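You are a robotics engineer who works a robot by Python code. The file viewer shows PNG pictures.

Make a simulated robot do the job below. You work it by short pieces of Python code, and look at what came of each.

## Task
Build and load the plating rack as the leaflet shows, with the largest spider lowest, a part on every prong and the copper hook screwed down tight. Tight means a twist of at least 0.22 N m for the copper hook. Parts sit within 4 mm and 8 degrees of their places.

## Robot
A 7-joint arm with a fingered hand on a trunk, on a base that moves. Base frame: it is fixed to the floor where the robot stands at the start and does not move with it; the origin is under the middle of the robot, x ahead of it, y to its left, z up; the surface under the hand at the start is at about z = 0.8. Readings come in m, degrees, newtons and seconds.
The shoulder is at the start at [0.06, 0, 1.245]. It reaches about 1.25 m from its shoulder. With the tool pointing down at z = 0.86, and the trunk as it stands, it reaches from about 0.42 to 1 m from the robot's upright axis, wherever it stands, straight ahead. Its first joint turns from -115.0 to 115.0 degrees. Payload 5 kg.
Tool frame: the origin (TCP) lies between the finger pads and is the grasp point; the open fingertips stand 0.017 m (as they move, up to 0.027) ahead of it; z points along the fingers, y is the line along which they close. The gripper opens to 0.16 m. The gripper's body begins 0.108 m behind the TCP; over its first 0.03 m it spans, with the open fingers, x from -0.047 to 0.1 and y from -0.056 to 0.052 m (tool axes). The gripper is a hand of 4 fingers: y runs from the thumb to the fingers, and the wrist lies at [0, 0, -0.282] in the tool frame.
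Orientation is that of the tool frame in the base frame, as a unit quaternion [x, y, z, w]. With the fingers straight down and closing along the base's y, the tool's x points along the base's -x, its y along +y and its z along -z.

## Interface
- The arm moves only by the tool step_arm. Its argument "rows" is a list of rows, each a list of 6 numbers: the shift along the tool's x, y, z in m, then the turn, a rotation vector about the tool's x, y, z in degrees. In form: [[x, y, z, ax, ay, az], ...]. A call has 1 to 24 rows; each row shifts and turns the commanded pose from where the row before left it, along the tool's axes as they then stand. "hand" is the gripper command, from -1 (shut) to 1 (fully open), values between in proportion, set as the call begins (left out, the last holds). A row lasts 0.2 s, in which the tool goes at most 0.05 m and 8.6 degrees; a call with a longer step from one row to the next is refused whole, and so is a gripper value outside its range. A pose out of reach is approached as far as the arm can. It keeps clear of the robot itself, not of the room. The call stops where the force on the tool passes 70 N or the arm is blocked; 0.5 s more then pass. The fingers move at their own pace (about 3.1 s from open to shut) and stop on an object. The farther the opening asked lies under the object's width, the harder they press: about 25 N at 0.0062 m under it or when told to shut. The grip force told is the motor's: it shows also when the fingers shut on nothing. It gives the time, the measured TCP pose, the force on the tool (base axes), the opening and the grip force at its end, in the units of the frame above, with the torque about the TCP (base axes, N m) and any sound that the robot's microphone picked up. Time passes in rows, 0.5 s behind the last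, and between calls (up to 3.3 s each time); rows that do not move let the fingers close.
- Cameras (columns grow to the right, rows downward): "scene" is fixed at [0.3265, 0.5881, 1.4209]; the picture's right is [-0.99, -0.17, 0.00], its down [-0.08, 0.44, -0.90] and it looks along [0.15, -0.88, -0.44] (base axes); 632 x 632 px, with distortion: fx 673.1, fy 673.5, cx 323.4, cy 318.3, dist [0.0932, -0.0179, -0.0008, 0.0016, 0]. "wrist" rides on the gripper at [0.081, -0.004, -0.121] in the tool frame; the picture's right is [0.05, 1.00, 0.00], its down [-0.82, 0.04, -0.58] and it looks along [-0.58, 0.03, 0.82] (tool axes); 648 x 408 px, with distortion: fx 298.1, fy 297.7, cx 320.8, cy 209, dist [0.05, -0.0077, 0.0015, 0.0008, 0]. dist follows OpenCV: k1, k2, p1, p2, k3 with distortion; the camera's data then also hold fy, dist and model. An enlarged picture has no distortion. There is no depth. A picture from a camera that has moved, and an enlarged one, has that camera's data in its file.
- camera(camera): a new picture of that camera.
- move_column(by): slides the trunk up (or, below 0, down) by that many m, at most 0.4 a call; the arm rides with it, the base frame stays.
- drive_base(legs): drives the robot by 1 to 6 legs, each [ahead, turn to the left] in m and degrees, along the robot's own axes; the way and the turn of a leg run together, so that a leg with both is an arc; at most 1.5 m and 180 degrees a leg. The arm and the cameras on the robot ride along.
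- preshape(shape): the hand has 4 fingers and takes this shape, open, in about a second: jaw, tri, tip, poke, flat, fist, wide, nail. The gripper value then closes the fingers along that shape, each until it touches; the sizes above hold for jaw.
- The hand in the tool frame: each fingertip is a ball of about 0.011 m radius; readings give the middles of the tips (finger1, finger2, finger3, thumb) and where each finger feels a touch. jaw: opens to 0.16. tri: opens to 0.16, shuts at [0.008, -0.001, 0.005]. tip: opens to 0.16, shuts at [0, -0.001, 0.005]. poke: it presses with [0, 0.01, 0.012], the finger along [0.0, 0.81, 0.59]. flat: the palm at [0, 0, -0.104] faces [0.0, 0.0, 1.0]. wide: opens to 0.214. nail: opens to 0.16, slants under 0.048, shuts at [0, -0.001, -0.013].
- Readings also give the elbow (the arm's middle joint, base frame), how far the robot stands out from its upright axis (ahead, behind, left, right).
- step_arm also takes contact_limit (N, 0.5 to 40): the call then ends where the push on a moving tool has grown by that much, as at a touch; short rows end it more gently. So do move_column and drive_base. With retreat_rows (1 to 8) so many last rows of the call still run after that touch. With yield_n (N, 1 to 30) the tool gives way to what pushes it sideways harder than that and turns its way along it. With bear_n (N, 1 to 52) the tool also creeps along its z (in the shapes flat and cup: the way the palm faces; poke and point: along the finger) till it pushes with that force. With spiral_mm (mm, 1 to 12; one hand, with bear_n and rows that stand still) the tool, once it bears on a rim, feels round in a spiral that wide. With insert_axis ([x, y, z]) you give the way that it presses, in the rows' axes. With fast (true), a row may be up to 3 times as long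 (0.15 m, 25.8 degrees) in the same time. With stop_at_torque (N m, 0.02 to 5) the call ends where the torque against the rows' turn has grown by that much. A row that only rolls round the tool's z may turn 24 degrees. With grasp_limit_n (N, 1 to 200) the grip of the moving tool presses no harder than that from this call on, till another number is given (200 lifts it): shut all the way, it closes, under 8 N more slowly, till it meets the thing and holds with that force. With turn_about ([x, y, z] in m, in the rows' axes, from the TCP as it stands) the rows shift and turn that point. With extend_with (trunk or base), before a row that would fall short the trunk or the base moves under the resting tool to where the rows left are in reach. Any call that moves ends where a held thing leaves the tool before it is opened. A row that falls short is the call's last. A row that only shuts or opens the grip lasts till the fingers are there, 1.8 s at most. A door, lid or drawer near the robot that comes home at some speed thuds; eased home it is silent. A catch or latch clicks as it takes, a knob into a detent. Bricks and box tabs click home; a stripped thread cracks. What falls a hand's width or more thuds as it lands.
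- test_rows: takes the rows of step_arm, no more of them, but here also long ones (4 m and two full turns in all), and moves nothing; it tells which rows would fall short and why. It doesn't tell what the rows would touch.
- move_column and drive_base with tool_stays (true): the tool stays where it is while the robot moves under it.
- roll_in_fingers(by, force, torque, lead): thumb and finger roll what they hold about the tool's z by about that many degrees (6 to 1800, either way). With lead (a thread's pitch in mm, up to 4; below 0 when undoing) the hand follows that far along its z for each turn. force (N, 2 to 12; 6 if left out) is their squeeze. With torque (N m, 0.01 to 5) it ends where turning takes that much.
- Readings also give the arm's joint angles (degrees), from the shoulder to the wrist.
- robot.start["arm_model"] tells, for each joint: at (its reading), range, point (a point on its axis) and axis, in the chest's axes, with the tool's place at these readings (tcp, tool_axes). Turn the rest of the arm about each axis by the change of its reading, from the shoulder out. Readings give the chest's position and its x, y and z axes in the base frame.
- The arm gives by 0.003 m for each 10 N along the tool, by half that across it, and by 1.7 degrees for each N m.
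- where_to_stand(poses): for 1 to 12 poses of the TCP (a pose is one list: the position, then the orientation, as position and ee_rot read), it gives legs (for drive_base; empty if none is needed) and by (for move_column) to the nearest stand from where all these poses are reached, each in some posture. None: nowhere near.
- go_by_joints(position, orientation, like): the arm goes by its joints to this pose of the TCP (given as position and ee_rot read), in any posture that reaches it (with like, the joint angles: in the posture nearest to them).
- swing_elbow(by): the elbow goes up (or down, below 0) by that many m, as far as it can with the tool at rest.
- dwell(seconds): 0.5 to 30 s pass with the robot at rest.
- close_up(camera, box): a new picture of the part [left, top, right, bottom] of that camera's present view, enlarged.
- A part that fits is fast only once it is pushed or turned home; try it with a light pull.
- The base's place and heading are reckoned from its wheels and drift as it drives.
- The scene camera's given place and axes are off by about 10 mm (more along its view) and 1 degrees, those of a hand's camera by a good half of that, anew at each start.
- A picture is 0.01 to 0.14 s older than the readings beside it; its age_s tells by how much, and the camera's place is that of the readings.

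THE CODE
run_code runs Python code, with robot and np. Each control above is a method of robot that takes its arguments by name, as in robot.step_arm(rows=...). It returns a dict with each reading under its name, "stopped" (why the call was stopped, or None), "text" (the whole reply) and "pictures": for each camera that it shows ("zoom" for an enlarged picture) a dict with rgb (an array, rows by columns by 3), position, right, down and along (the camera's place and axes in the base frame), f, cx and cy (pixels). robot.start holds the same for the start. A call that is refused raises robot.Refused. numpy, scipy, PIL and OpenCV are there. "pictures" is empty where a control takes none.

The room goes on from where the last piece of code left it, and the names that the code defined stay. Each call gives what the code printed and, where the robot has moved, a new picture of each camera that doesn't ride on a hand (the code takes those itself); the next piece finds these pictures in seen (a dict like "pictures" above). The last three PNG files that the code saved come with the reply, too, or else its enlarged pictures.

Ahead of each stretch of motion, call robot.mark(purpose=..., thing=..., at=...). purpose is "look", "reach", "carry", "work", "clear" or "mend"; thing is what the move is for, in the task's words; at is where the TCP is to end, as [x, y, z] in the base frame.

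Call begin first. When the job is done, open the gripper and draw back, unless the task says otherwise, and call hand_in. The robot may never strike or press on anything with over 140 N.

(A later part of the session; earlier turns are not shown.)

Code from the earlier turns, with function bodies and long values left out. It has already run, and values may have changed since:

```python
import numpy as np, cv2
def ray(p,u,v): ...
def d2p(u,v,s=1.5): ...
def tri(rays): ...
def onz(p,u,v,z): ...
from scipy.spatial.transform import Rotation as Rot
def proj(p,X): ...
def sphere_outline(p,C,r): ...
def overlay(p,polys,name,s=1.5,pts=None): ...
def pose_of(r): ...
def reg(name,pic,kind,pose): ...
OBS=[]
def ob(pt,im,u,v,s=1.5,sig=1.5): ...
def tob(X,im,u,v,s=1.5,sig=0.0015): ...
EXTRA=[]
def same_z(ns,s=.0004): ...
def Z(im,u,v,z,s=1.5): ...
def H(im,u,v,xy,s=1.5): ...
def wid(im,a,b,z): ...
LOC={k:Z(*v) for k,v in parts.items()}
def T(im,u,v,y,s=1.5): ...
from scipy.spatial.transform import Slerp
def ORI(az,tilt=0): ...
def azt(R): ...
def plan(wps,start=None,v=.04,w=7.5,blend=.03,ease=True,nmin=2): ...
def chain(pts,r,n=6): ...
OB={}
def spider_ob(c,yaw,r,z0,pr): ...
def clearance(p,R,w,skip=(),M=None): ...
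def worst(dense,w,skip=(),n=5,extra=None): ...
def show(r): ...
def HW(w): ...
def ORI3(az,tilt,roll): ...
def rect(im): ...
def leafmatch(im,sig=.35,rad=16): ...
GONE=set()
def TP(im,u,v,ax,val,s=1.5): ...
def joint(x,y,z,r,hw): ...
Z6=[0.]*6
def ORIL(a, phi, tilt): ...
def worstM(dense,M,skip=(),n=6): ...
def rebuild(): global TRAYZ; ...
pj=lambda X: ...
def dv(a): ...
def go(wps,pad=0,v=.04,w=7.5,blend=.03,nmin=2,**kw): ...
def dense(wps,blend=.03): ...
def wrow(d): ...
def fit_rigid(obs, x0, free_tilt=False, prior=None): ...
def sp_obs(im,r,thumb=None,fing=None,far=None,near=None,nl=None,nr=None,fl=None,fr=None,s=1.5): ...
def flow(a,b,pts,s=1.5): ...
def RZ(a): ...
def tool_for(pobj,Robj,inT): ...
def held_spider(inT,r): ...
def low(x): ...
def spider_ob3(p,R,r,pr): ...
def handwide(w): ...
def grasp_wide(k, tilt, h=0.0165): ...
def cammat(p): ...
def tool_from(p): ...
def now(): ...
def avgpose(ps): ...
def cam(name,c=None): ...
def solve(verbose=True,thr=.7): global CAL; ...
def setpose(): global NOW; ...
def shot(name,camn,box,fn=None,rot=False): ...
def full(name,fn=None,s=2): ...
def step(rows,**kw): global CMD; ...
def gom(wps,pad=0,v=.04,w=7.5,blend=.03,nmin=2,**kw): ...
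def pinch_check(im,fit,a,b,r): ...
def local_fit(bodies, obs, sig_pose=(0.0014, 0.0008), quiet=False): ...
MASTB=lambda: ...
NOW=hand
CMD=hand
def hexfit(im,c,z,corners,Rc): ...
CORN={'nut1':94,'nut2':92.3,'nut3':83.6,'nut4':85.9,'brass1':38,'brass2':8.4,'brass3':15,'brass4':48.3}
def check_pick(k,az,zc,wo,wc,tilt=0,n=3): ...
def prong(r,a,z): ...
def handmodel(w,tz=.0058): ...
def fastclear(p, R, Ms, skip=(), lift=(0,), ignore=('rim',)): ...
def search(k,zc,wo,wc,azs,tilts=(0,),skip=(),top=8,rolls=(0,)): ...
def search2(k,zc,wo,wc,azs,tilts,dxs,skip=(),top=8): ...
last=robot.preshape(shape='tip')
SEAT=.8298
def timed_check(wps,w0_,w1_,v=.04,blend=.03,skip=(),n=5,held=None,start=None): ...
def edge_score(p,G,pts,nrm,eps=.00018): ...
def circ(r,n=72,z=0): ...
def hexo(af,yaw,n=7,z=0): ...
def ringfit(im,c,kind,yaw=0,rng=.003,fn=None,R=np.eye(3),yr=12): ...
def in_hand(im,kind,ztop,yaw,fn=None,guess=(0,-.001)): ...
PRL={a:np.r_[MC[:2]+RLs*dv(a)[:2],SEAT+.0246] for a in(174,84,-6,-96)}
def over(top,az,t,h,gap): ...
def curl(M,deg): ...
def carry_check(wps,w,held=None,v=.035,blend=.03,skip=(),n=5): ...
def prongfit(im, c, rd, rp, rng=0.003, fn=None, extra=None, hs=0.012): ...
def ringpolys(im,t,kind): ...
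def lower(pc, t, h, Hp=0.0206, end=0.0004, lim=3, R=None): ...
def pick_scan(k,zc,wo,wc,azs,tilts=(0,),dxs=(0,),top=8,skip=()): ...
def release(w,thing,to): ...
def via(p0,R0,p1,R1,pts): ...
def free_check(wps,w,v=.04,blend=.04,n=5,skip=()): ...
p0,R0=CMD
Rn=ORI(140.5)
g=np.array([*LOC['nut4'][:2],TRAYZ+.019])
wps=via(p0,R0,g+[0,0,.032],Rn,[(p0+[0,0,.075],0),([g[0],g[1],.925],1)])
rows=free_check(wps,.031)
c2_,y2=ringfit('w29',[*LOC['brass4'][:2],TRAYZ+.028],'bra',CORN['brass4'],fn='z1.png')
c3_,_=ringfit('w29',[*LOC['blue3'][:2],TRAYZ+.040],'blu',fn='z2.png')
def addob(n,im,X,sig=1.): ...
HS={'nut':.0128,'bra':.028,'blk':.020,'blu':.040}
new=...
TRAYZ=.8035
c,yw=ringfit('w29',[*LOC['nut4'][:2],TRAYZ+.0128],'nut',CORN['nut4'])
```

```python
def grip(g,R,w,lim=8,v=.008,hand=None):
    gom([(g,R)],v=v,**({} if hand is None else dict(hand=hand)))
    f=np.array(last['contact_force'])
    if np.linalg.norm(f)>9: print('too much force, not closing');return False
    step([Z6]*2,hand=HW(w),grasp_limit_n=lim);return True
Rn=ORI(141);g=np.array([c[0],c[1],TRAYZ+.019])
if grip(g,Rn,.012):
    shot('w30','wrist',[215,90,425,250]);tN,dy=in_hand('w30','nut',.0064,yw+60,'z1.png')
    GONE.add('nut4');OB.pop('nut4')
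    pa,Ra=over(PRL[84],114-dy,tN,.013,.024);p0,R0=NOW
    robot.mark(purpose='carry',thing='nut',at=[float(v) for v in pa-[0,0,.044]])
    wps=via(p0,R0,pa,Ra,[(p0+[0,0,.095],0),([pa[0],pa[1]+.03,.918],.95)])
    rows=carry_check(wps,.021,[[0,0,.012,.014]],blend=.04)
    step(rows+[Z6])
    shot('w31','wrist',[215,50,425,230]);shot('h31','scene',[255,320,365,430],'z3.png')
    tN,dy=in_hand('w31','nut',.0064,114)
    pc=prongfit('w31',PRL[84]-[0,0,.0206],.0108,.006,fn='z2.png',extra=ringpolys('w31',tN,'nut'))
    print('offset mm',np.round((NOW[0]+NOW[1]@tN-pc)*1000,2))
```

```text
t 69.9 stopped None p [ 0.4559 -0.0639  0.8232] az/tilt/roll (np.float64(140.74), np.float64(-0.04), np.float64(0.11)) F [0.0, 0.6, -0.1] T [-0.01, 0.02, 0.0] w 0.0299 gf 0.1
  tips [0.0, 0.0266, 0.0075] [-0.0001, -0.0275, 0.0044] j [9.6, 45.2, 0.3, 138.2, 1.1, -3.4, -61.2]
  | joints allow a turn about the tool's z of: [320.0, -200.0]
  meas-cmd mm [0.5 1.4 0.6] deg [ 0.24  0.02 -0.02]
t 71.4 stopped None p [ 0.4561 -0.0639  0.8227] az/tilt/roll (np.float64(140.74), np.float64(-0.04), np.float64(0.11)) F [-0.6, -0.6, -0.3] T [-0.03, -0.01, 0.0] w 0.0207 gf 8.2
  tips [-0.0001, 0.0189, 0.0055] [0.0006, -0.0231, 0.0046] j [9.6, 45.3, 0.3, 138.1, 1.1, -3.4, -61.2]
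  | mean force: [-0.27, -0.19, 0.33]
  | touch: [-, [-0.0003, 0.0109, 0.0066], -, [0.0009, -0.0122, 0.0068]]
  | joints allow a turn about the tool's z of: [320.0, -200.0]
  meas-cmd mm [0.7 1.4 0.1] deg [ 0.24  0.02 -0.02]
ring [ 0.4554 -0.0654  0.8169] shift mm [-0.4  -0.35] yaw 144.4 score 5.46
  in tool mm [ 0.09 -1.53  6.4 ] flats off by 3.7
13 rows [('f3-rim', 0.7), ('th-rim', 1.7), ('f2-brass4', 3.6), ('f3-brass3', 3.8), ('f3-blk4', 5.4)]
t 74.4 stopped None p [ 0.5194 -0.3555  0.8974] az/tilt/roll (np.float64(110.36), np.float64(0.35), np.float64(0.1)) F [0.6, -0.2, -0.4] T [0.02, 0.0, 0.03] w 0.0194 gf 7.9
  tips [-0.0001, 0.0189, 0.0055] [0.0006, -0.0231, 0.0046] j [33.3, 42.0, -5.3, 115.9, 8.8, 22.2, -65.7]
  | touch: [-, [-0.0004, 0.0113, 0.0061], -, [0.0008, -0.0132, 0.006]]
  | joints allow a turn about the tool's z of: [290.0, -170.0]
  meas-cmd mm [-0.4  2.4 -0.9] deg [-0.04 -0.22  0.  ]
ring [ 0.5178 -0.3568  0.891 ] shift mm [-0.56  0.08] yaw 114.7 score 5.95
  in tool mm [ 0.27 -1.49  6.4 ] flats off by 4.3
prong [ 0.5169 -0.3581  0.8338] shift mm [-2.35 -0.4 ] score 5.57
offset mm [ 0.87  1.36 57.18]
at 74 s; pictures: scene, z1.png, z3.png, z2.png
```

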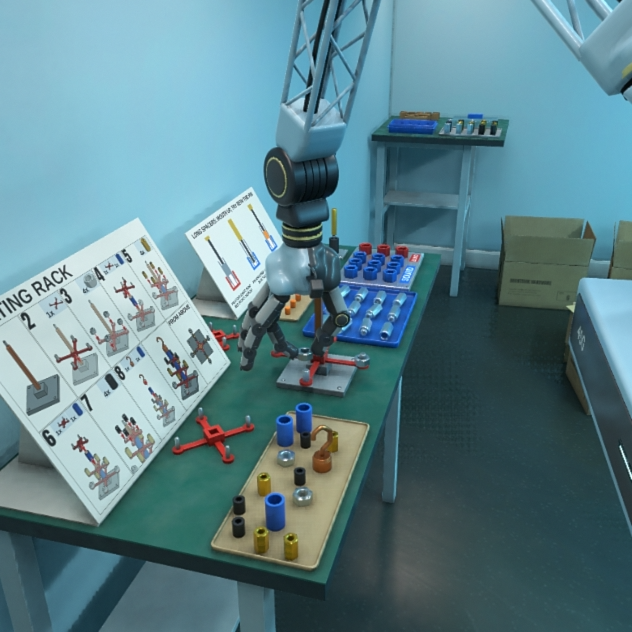

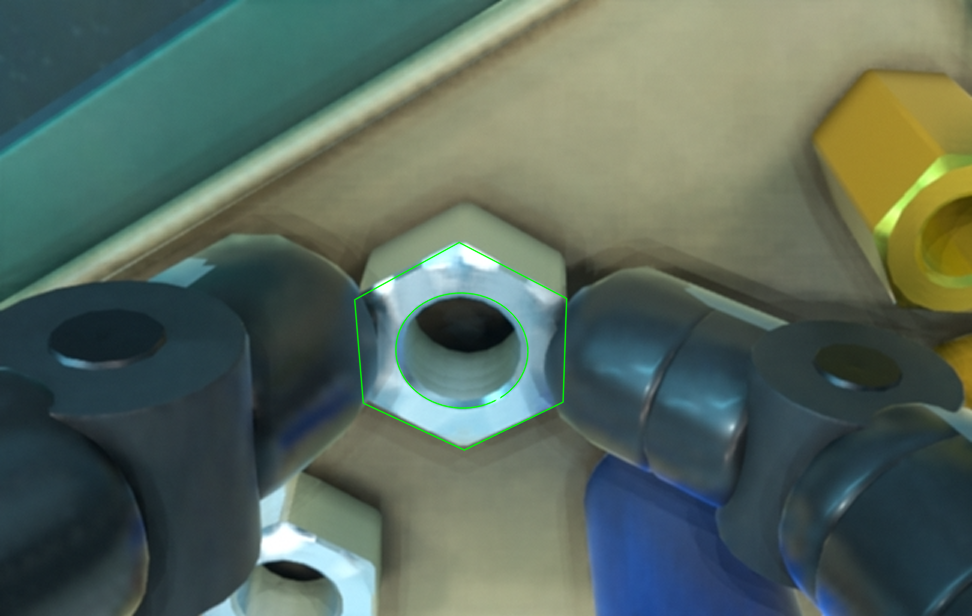

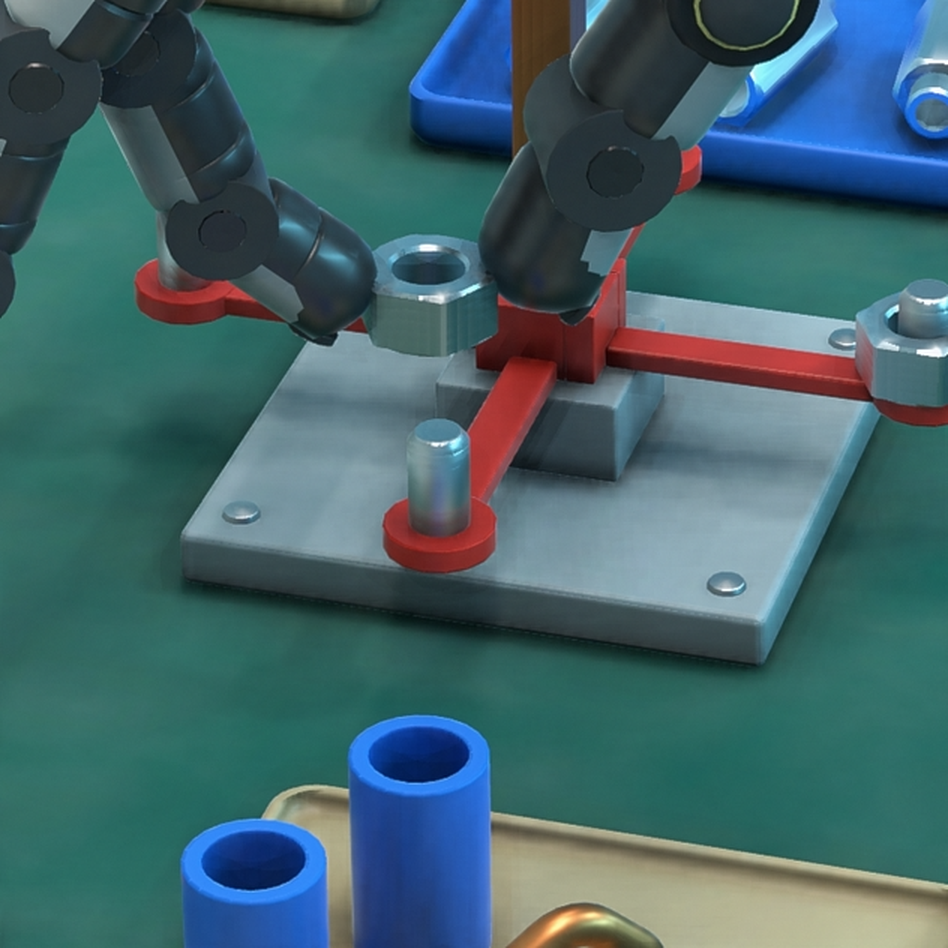

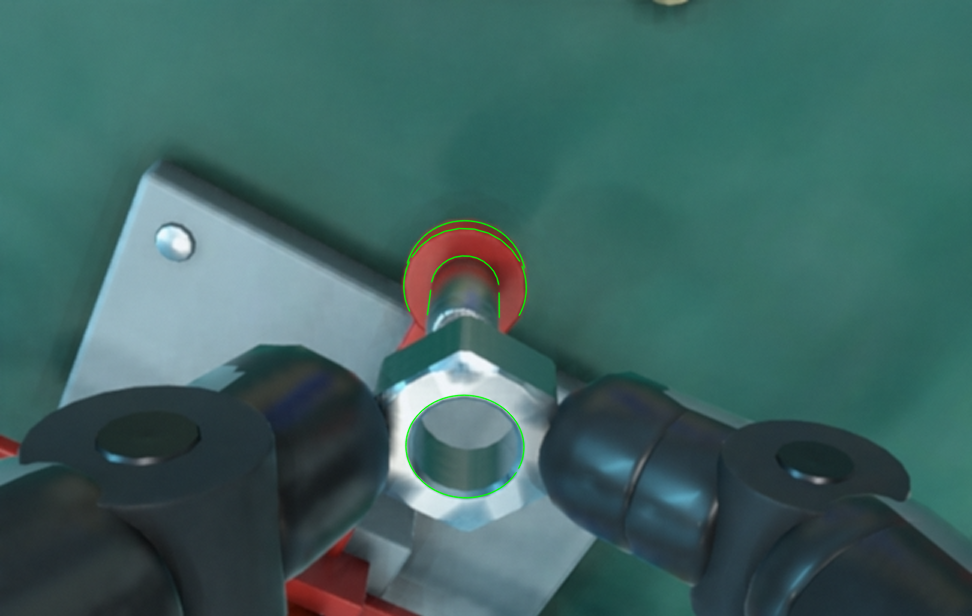

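```python
lower(pc,tN,.013)
OB['n84']=[(*PRL[84][:2],.0139,SEAT,SEAT+.017)]
shot('h32','scene',[255,320,365,430],'z1.png')
CORN['nut3']=83
print('nut2, flats at',CORN['nut2']%60);pick_scan('nut2',TRAYZ+.0138,.029,.02,list(np.arange(-58,-20,2.5))+list(np.arange(127,166,2.5)),(-15,-10,-5,0,5,10),(-.003,-.0015,0,.0015,.003),14)
print('nut3, flats at',CORN['nut3']%60);pick_scan('nut3',TRAYZ+.0138,.029,.02,list(np.arange(-112,-76,2.5))+list(np.arange(68,104,2.5)),(-15,-10,-5,0,5,10,15),(-.003,-.0015,0,.0015,.003),14)
```

```text
t 77.0 stopped stopped in row 10: the force on the tool changed by as much as was asked; the commanded pose now lies on the row's line, as far along as the tool got p [ 0.519  -0.359   0.8648] az/tilt/roll (np.float64(110.46), np.float64(0.57), np.float64(-0.02)) F [1.6, -0.9, 2.4] T [-0.02, -0.01, -0.02] w 0.0157 gf 5.0
  tips [-0.0002, 0.0128, 0.0038] [-0.0003, -0.016, 0.002] j [34.2, 45.4, -4.5, 115.1, 8.7, 19.4, -65.9]
  | touch: [-, [0.0013, 0.0054, 0.0082], -, [0.0011, -0.0138, 0.0131]]
  | joints allow a turn about the tool's z of: [290.0, -170.0]
  | stopped in row 10: the force on the tool changed by as much as was asked; the commanded pose now lies on the row's line, as far along as the tool got
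nut2, flats at 32.3
    (127, -5, 0, 2.6, 'th-blk1', 4.4, 'th-hook')
    (130, 0, 0, 2.3, 'th-blk1', 3.7, 'th-hook')
    (132, 0, 0.0015, 2.4, 'th-blk1', 3.9, 'th-hook')
    (-50, 10, -0.003, 3.6, 'f2-blk1', 2.7, 'f3-hook')
    (-53, 10, 0, 2.5, 'f2-blk1', 1.8, 'f3-hook')
    (134, 0, 0.0015, 1.2, 'th-blk1', 1.2, 'f1-blk3')
    (-46, 0, -0.003, 1.7, 'f2-blk1', 1.8, 'f3-hook')
    (-48, 5, -0.003, 2.5, 'f2-blk1', 1.9, 'f3-hook')
    (-43, -5, -0.003, 1.5, 'f2-blk1', 2.3, 'f3-hook')
    (-56, 10, 0.003, 1.1, 'f2-blk1', 0.9, 'f3-hook')
    (-40, -10, -0.0015, 0.1, 'f2-blk1', 0.5, 'f3-brass1')
    (137, 0, 0, -1.2, 'f1-blk3', -0.8, 'f1-blk3')
    (-38, -10, -0.003, -0.1, 'f2-blk1', -0.2, 'f1-blue1')
    (-58, 10, 0.0015, 3.9, 'f2-blk1', -1.5, 'f3-hook')
nut3, flats at 23
    (-77, -10, -0.003, 5.4, 'th-brass2', 5.0, 'idle-table')
    (-80, -10, -0.003, 4.2, 'th-brass2', 5.0, 'idle-table')
    (-112, 10, 0.003, 3.7, 'th-blk2', 4.8, 'th-blk2')
    (-82, -10, -0.003, 3.3, 'th-brass2', 5.0, 'idle-table')
    (-84, -15, 0, 2.4, 'th-brass2', 2.4, 'idle-table')
    (-110, 15, 0, 3.1, 'th-brass2', 2.4, 'idle-table')
    (-107, 15, 0, 2.1, 'th-brass2', 2.4, 'idle-table')
    (-87, -15, -0.0015, 2.2, 'th-brass2', 2.4, 'idle-table')
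    (103, 5, 0.003, 2.7, 'f2-brass2', 2.3, 'f1-blk3')
    (-104, 15, 0.003, 2.8, 'th-brass2', 2.4, 'idle-table')
    (68, -15, -0.003, 2.3, 'f2-brass2', 2.4, 'idle-table')
    (-90, -15, -0.003, 2.0, 'th-brass2', 2.4, 'idle-table')
    (-102, 15, 0.003, 1.7, 'th-brass2', 2.4, 'idle-table')
    (-92, -15, -0.003, 1.0, 'th-brass2', 2.4, 'idle-table')
at 77 s; pictures: scene, z1.png
```

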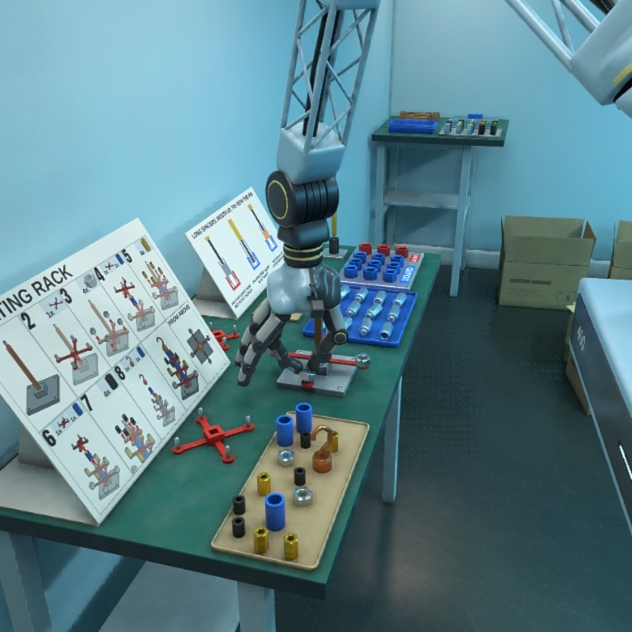

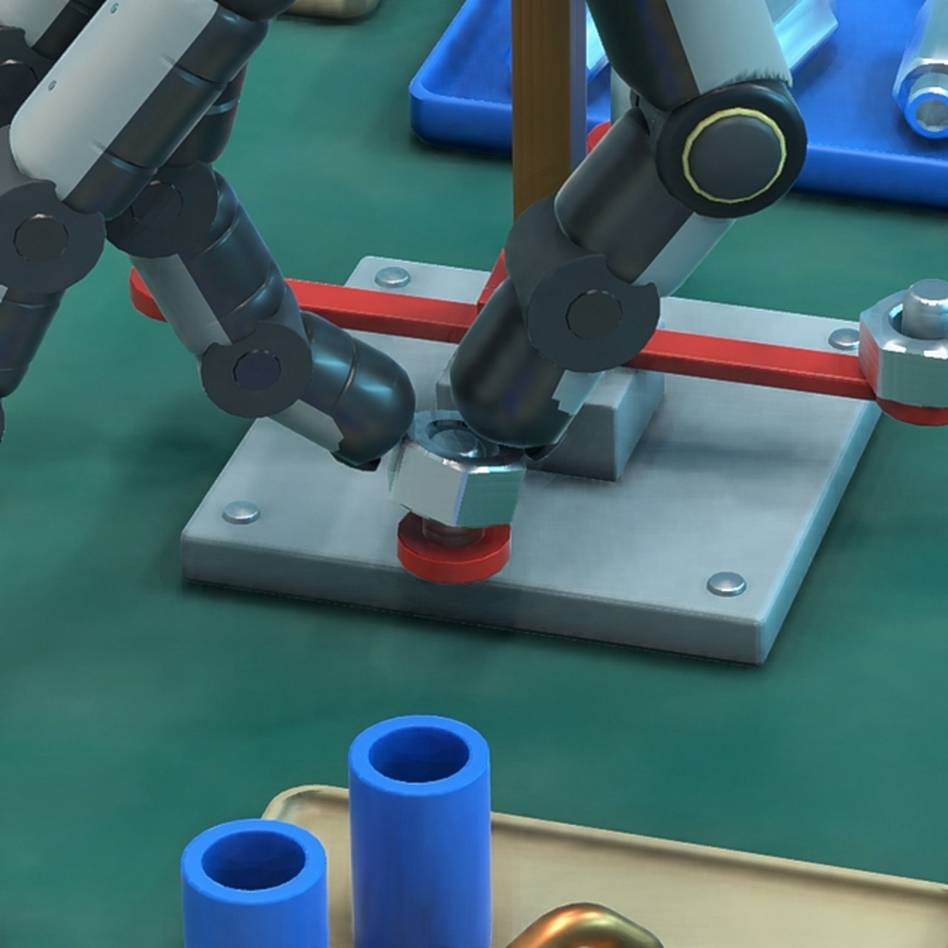

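```python
release(.032,'nut',CMD[0]+[0,0,.06])
shot('h33','scene',[255,320,365,430],'z1.png');shot('w33','wrist',[215,50,425,230],'z2.png')
```

```text
t 78.2 stopped None p [ 0.5194 -0.3583  0.8649] az/tilt/roll (np.float64(110.46), np.float64(0.57), np.float64(-0.02)) F [-0.9, -0.1, -0.2] T [0.0, -0.01, -0.01] w 0.0308 gf 0.1
  tips [0.0001, 0.0257, 0.006] [-0.0004, -0.0295, 0.0035] j [34.2, 45.5, -4.4, 115.1, 8.7, 19.4, -66.0]
  | mean force: [0.46, -0.3, 0.95]
  | joints allow a turn about the tool's z of: [290.0, -170.0]
  meas-cmd mm [ 0.3  0.6 -0.3] deg [-0.1  -0.02  0.01]
at 78 s; pictures: scene, z1.png, z2.png
```

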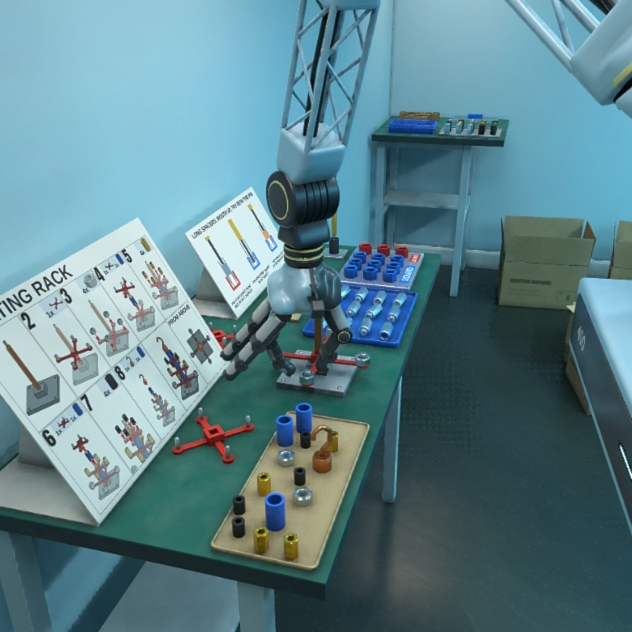

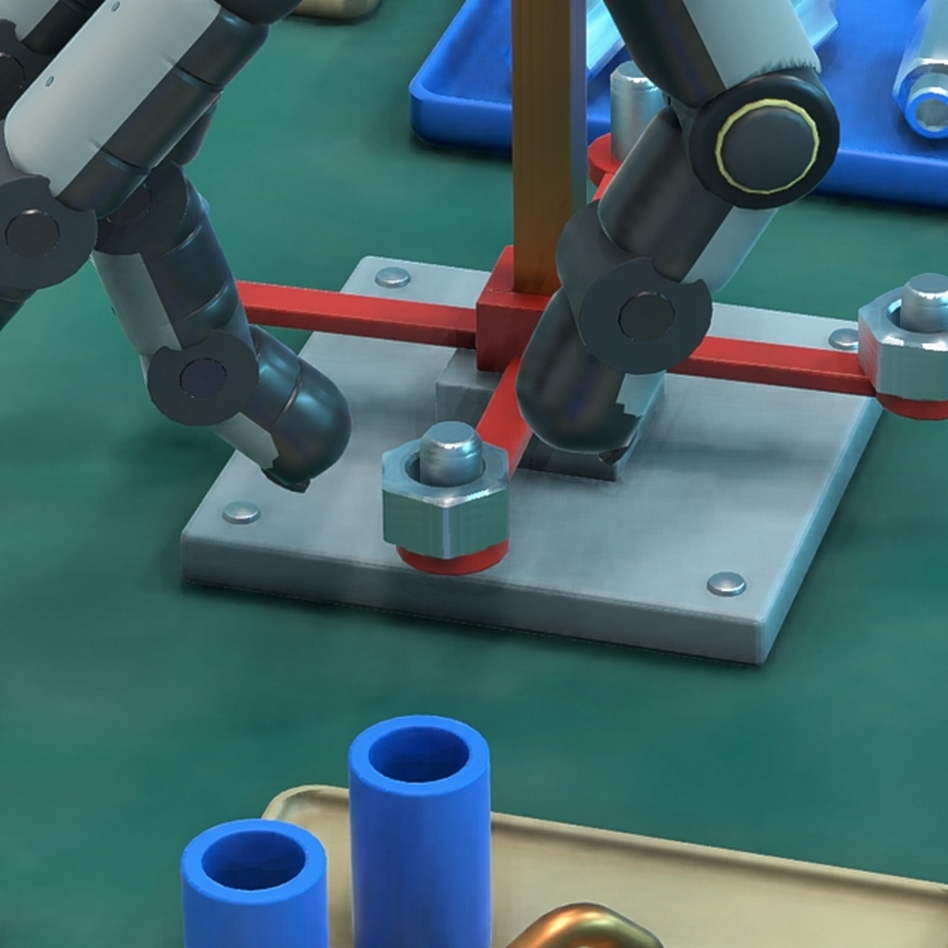

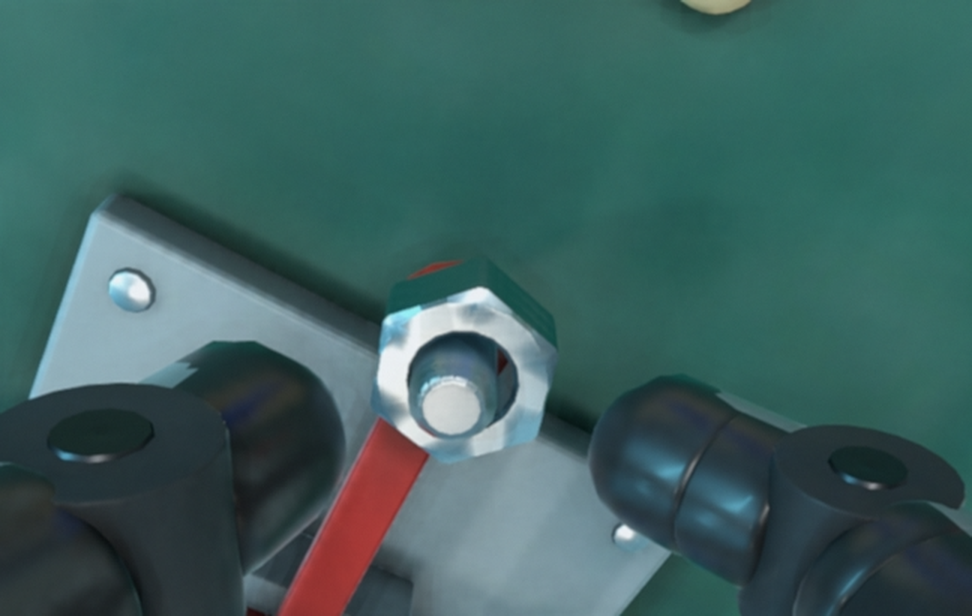

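```python
cn,yn=ringfit('w33',[PRL[84][0]-.002,PRL[84][1],SEAT+.017],'nut',99,rng=.004,fn='z1.png',yr=20)
cs,ys=ringfit('h33',[PRL[84][0]-.002,PRL[84][1],SEAT+.017],'nut',99,rng=.004,fn='z2.png',yr=20)
ringfit('h29',[*PRL[174][:2],SEAT+.017],'nut',174,rng=.003,fn='z3.png',yr=20)
```

```text
ring [ 0.5158 -0.3562  0.8468] shift mm [-1.49  1.57] yaw 101.7 score 6.7
ring [ 0.5169 -0.3561  0.8468] shift mm [-0.4  1.6] yaw 101.4 score 4.27
ring [ 0.4344 -0.4271  0.8468] shift mm [ 0.24 -0.35] yaw 173.1 score 4.33
at 78 s; pictures: z1.png, z2.png, z3.png
```

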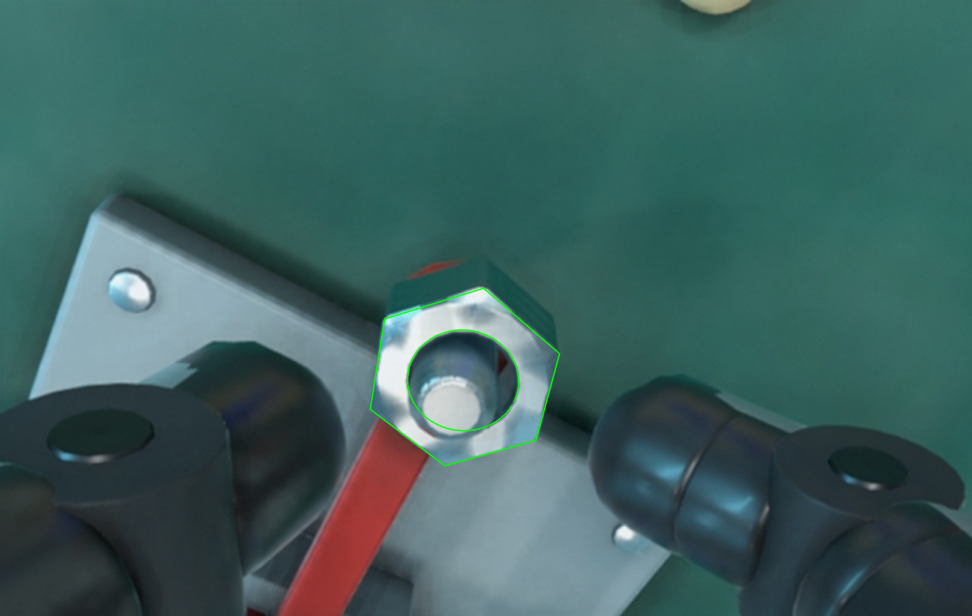

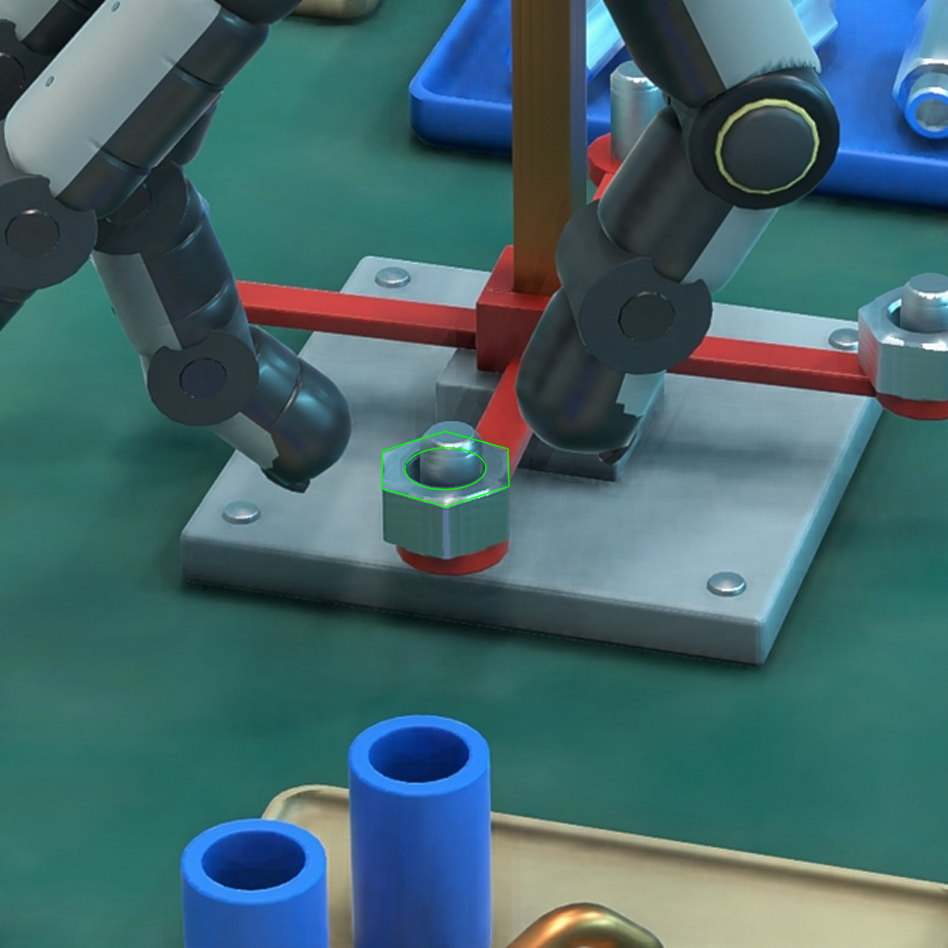

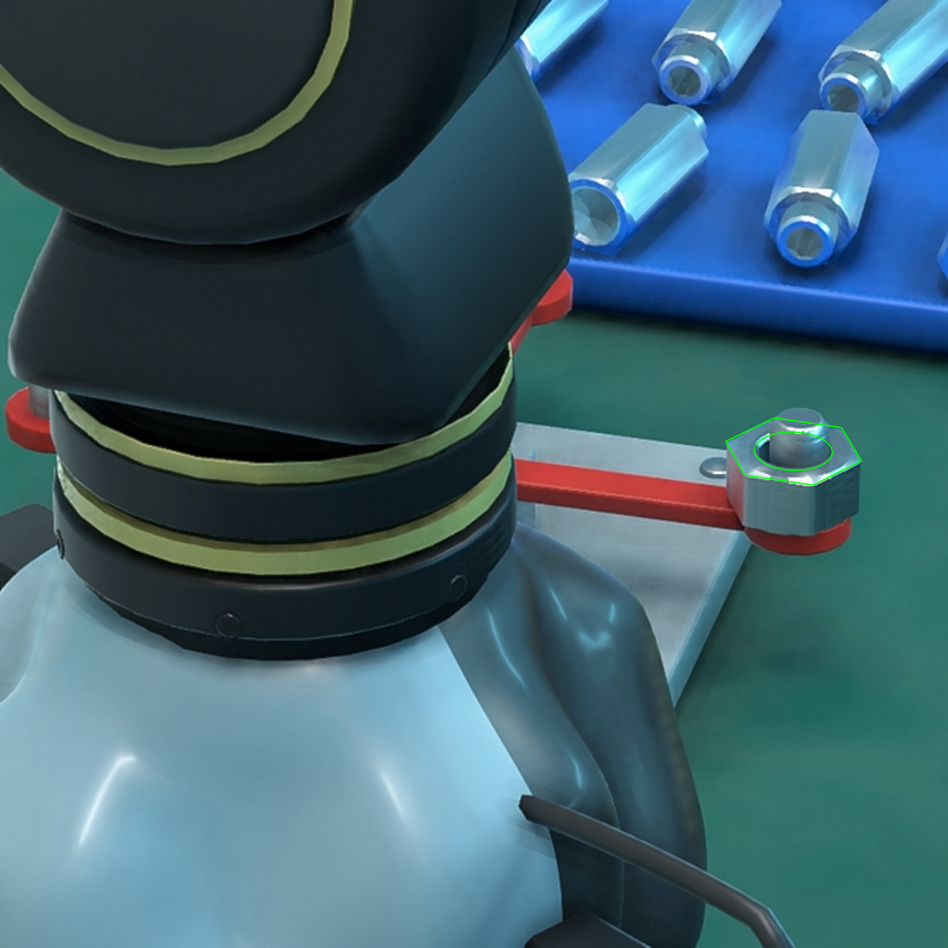

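```python
Ra=ORI(102);g=np.array([cn[0],cn[1],SEAT+.004+.0135])-Ra@[0,-.0013,0]
robot.mark(purpose='mend',thing='nut',at=[float(v) for v in g])
print(worstM(([g],[Ra]),curl(handmodel(.024),15),skip=('n84',),n=4))
gom([(g,Ra)],v=.006,w=5)
step([Z6]*2,hand=HW(.017),grasp_limit_n=5)
go([(CMD[0]+[.0028,-.0008,0],ORI(114))],v=.002,w=4)
shot('h34','scene',[255,320,365,430],'z1.png');shot('w34','wrist',[215,50,425,230])
cn,yn=ringfit('w34',[*NOW[0][:2],SEAT+.017],'nut',112,rng=.004,fn='z2.png')
```

```text
[('f2-Lr', 1.9), ('th-Lr', 5.5), ('palm-mast', 8.9), ('th-mast', 16.5)]
t 79.4 stopped None p [ 0.5169 -0.3556  0.846 ] az/tilt/roll (np.float64(102.09), np.float64(-0.09), np.float64(-0.07)) F [0.2, -0.4, 0.2] T [0.01, 0.0, -0.01] w 0.0311 gf 0.1
  tips [0.0001, 0.0257, 0.006] [-0.0004, -0.0295, 0.0035] j [33.6, 47.4, -5.2, 114.7, 12.2, 18.5, -60.9]
  | joints allow a turn about the tool's z of: [280.0, -180.0]
  meas-cmd mm [-0.2  0.5 -1. ] deg [-0.02  0.14  0.  ]
t 80.7 stopped None p [ 0.5168 -0.3556  0.8461] az/tilt/roll (np.float64(102.18), np.float64(-0.18), np.float64(-0.14)) F [0.2, -0.6, 0.5] T [0.0, -0.01, 0.01] w 0.0224 gf 5.1
  tips [0.0, 0.0201, 0.0062] [-0.0004, -0.0222, 0.0038] j [33.6, 47.4, -5.2, 114.7, 12.2, 18.5, -60.9]
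  | mean force: [-0.01, 0.08, -0.21]
  | touch: [-, [0.0001, 0.0117, 0.0063], -, [-0.0002, -0.012, 0.004]]
  | joints allow a turn about the tool's z of: [280.0, -180.0]
  meas-cmd mm [-0.3  0.5 -0.9] deg [0.05 0.23 0.09]
t 82.1 stopped None p [ 0.5194 -0.3562  0.8469] az/tilt/roll (np.float64(113.83), np.float64(-0.23), np.float64(-0.28)) F [-0.7, -0.4, -0.1] T [-0.04, -0.01, -0.02] w 0.0222 gf 5.4
  tips [0.0, 0.0201, 0.0062] [-0.0004, -0.0222, 0.0038] j [35.2, 47.5, -3.2, 114.3, 7.1, 18.6, -67.8]
  | touch: [-, [0.0006, 0.0108, 0.006], -, [0.0003, -0.0128, 0.0039]]
  | joints allow a turn about the tool's z of: [290.0, -170.0]
  meas-cmd mm [-0.5  0.7 -0.1] deg [ 0.09  0.35 -0.17]
ring [ 0.5179 -0.3574  0.8468] shift mm [-1.31 -0.3 ] yaw 113.7 score 6.41
at 82 s; pictures: scene, z1.png, z2.png
```

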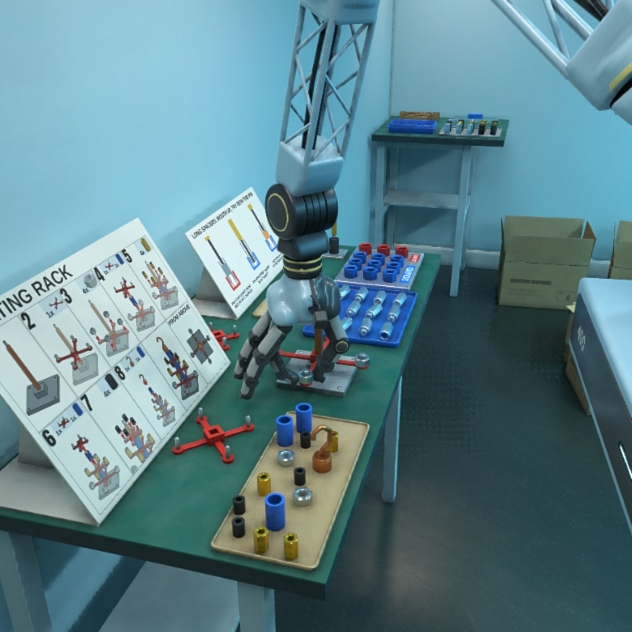

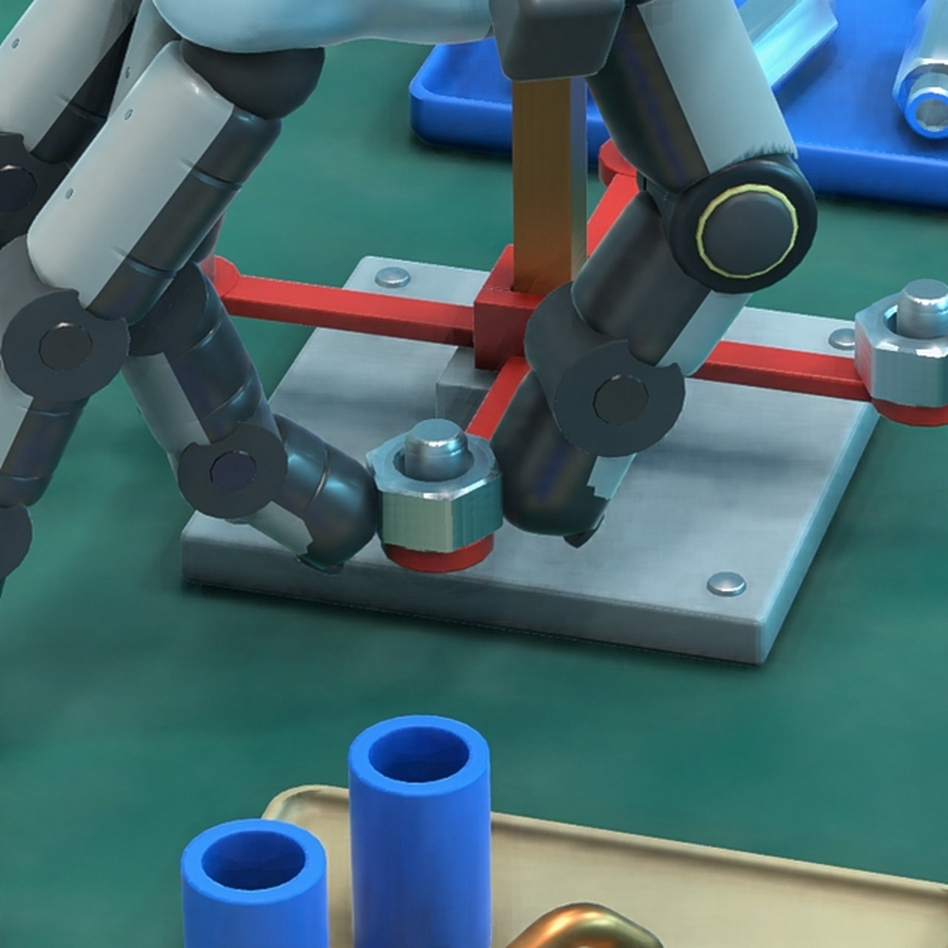

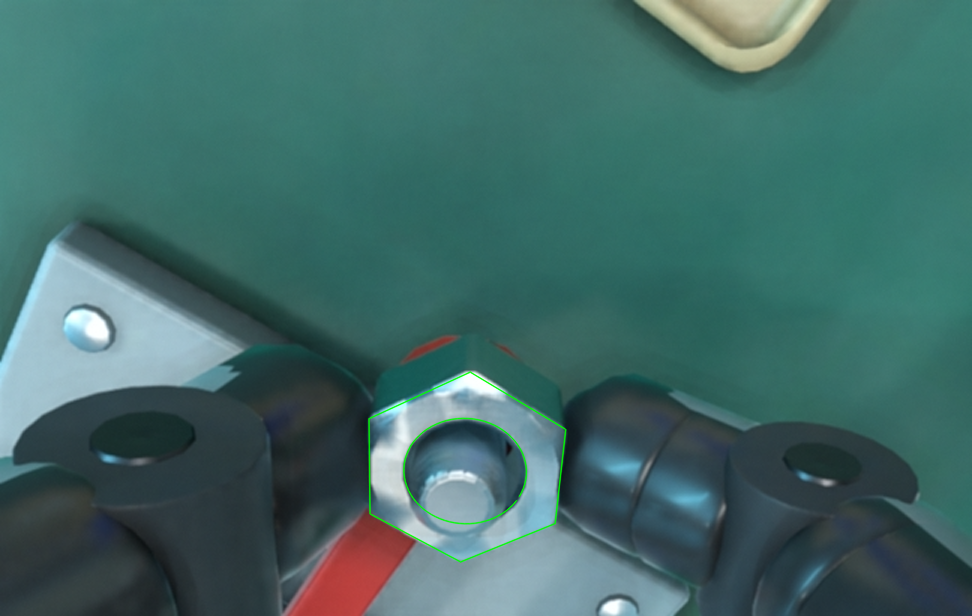

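```python
shot('hk','scene',[298,418,348,478],'z1.png');
hc=tri([ray(cam('trayA'),*d2p(529,517)),ray(cam('w23a'),*d2p(633,326))]);print(hc)
def hookpts(c,az):
    # wire centre line, in the loop's plane (s along az, z over the cap's top)
    return np.array([c+s*dv(az)+[0,0,z] for s,z in HK])
c0=hc[0]
for az in(10,20,30,40):
    out=[]
    for q in[(529,490),(590,415),(597,345),(535,293),(470,345),(460,400)]:
        o,d=ray(cam('trayA'),*d2p(*q));n=dv(az+90);X=o+d*((c0-o)@n)/(d@n);out.append(X)
    if az==30: HKP=np.array(out)
    print(az,np.round([[(X-c0)@dv(az)*1000,(X[2]-c0[2])*1000] for X in out],1).tolist(),np.round((proj(cam('w23a'),out)+.5)*1.5).tolist())
```

```text
(array([ 0.4609, -0.1801,  0.8251]), [0.7, 0.7])
10 [[-0.6, 5.6], [-11.5, 21.9], [-12.7, 36.9], [-1.8, 48.0], [9.6, 37.0], [11.4, 25.2]] [[642.0, 336.0], [688.0, 343.0], [712.0, 381.0], [696.0, 450.0], [652.0, 452.0], [635.0, 424.0]]
20 [[-0.6, 5.5], [-11.6, 20.4], [-12.9, 35.3], [-1.9, 47.8], [9.7, 38.2], [11.6, 26.7]] [[642.0, 336.0], [679.0, 336.0], [700.0, 373.0], [694.0, 449.0], [660.0, 457.0], [644.0, 430.0]]
30 [[-0.7, 5.4], [-12.2, 18.8], [-13.5, 33.6], [-2.0, 47.5], [10.1, 39.5], [12.1, 28.3]] [[641.0, 335.0], [669.0, 330.0], [689.0, 366.0], [693.0, 448.0], [668.0, 463.0], [653.0, 436.0]]
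40 [[-0.7, 5.3], [-13.3, 16.9], [-14.7, 31.6], [-2.1, 47.2], [11.0, 41.0], [13.1, 30.1]] [[641.0, 335.0], [657.0, 322.0], [675.0, 357.0], [691.0, 446.0], [678.0, 469.0], [664.0, 444.0]]
at 82 s; pictures: z1.png
```

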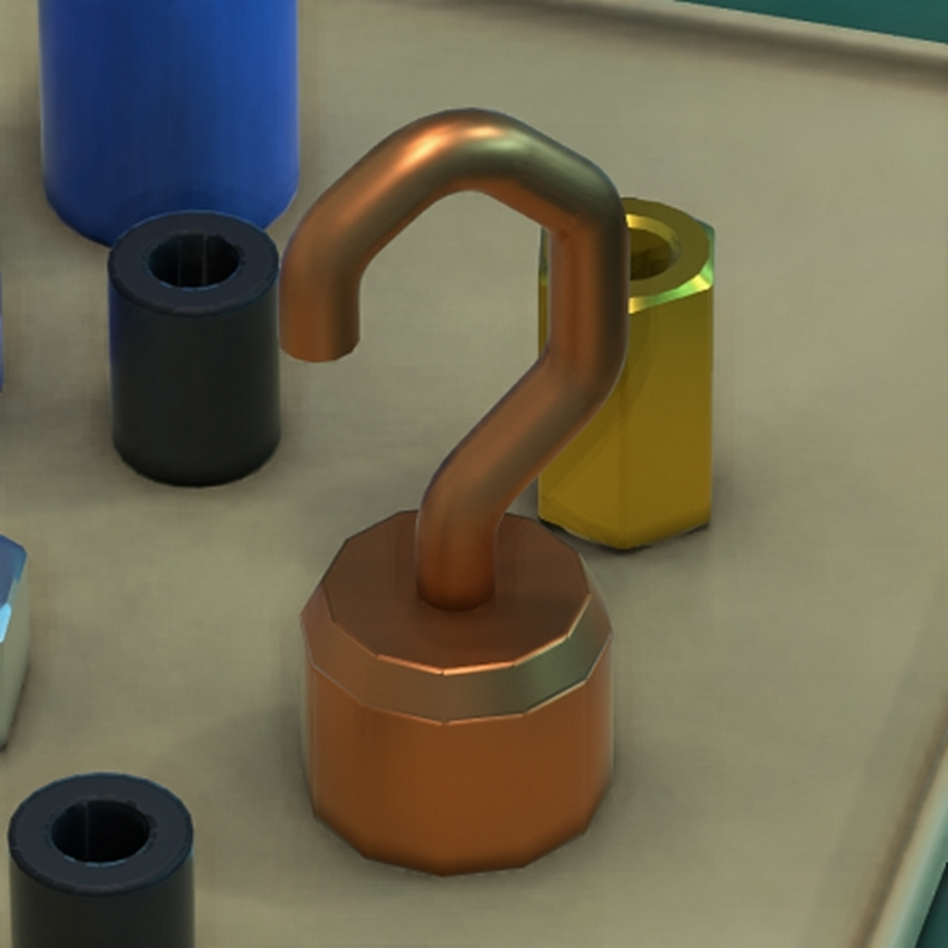

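```python
HOOK=np.array([.4611,-.1812,0])
def hook_ob():
    o=[(HOOK[0],HOOK[1],.0138,.8,.8245)]
    for s,z in((-.0135,.036),(-.008,.045),(-.002,.051),(.005,.047),(.011,.042)): c=HOOK+s*dv(30);o.append((c[0],c[1],.0035,.82,.8245+z))
    return o
OB['hook']=hook_ob()
pick_scan('nut2',TRAYZ+.0135,.029,.02,list(np.arange(110,146,3)),(0,),(0,),14)
for az in(131,125,119,113,107):
    for s in(0,.003,.006):
        R=ORI(az);g=np.array([*LOC['nut2'][:2],TRAYZ+.0185])+s*dv(40)
        print(az,s,fastclear(g,R,[curl(handmodel(.022),15)],skip=('nut2',)),fastclear(g,R,[handmodel(.029)],skip=('nut2',)))
```

```text
(122, 0, 0, 5.2, 'th-hook', 6.4, 'f3-M')
    (125, 0, 0, 4.4, 'th-blk1', 8.2, 'th-blk1')
    (119, 0, 0, 3.7, 'th-hook', 3.3, 'f3-M')
    (128, 0, 0, 2.9, 'th-blk1', 7.2, 'th-blk1')
    (131, 0, 0, 1.5, 'th-blk1', 6.3, 'th-blk1')
    (116, 0, 0, 2.3, 'th-hook', 1.0, 'f3-M')
    (134, 0, 0, 0.2, 'th-blk1', 3.3, 'f1-blk3')
    (113, 0, 0, 0.9, 'th-hook', -0.5, 'f3-M')
    (110, 0, 0, -0.3, 'th-hook', -0.5, 'f3-M')
    (137, 0, 0, -1.3, 'f1-blk3', -0.8, 'f1-blk3')
    (140, 0, 0, -6.8, 'f1-blk3', -4.0, 'f1-blk3')
    (143, 0, 0, -8.6, 'f1-blk3', -5.4, 'f1-blk3')
131 0 (np.float64(1.9), 'idle-table') (np.float64(1.5), 'th-blk1')
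131 0.003 (np.float64(1.9), 'idle-table') (np.float64(3.1), 'th-blk1')
131 0.006 (np.float64(1.9), 'idle-table') (np.float64(4.9), 'th-blk1')
125 0 (np.float64(1.9), 'idle-table') (np.float64(4.4), 'th-blk1')
125 0.003 (np.float64(1.9), 'idle-table') (np.float64(5.8), 'th-blk1')
125 0.006 (np.float64(1.9), 'idle-table') (np.float64(7.5), 'th-blk1')
119 0 (np.float64(-1.0), 'f3-M') (np.float64(3.7), 'th-hook')
119 0.003 (np.float64(1.5), 'f3-M') (np.float64(4.6), 'th-hook')
119 0.006 (np.float64(1.9), 'idle-table') (np.float64(5.7), 'th-hook')
113 0 (np.float64(-4.6), 'f3-M') (np.float64(0.9), 'th-hook')
113 0.003 (np.float64(-2.9), 'f3-M') (np.float64(2.0), 'th-hook')
113 0.006 (np.float64(-0.7), 'f3-M') (np.float64(2.3), 'th-hook')
107 0 (np.float64(-1.9), 'f3-M') (np.float64(-1.5), 'th-hook')
107 0.003 (np.float64(-1.9), 'th-hook') (np.float64(-3.1), 'th-hook')
107 0.006 (np.float64(-2.6), 'th-hook') (np.float64(-1.8), 'th-hook')
at 82 s; pictures: none, as the robot has not moved
```

```python
p0,R0=CMD;Rn=ORI(127);g=np.array([*LOC['nut2'][:2],TRAYZ+.0185])
release(.030,'nut',p0+[0,0,.06])
wps=via(p0,R0,g+[0,0,.035],Rn,[(p0+[0,0,.06],0),([g[0],g[1],.90],1)])
rows=free_check(wps,.030)
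robot.mark(purpose='reach',thing='nut',at=[float(v) for v in g])
step(rows+[Z6])
shot('w35','wrist',[170,40,470,270])
c,yw=ringfit('w35',[*LOC['nut2'][:2],TRAYZ+.0128],'nut',CORN['nut2'],fn='z1.png');print(NOW[0],last['fingertips'])
```

```text
t 83.6 stopped None p [ 0.5194 -0.3562  0.847 ] az/tilt/roll (np.float64(113.57), np.float64(-0.13), np.float64(-0.22)) F [0.2, -0.4, 0.1] T [0.01, 0.0, 0.0] w 0.0296 gf 0.0
  tips [-0.0006, 0.0256, 0.0053] [0.0002, -0.0269, 0.0044] j [35.2, 47.4, -3.1, 114.3, 7.2, 18.6, -67.7]
  | mean force: [-0.05, -0.04, 0.02]
  | joints allow a turn about the tool's z of: [290.0, -170.0]
  meas-cmd mm [-0.5  0.7  0. ] deg [ 0.03  0.25 -0.43]
8 rows [('th-n84', 0.2), ('f2-n84', 2.0), ('th-Lr', 5.5), ('f2-Lr', 6.5), ('palm-mast', 11.4)]
t 85.7 stopped None p [ 0.513  -0.183   0.8573] az/tilt/roll (np.float64(126.87), np.float64(-0.51), np.float64(0.0)) F [0.2, 0.0, 0.2] T [0.0, 0.03, -0.05] w 0.0307 gf 0.0
  tips [-0.0004, 0.026, 0.006] [0.0001, -0.0276, 0.0048] j [21.7, 42.5, -0.6, 127.8, 3.7, 10.1, -62.7]
  | joints allow a turn about the tool's z of: [300.0, -180.0]
  meas-cmd mm [-0.3  0.4  0.3] deg [ 0.41  0.31 -0.13]
ring [ 0.5122 -0.1839  0.8163] shift mm [-1.07 -0.44] yaw 91.5 score 6.24
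[ 0.5134 -0.1836  0.8575] [[0.0302, 0.1251, -0.0151], [-0.0004, 0.026, 0.006], [-0.0301, 0.1253, -0.015], [0.0001, -0.0276, 0.0048]]
at 86 s; pictures: scene, z1.png
```

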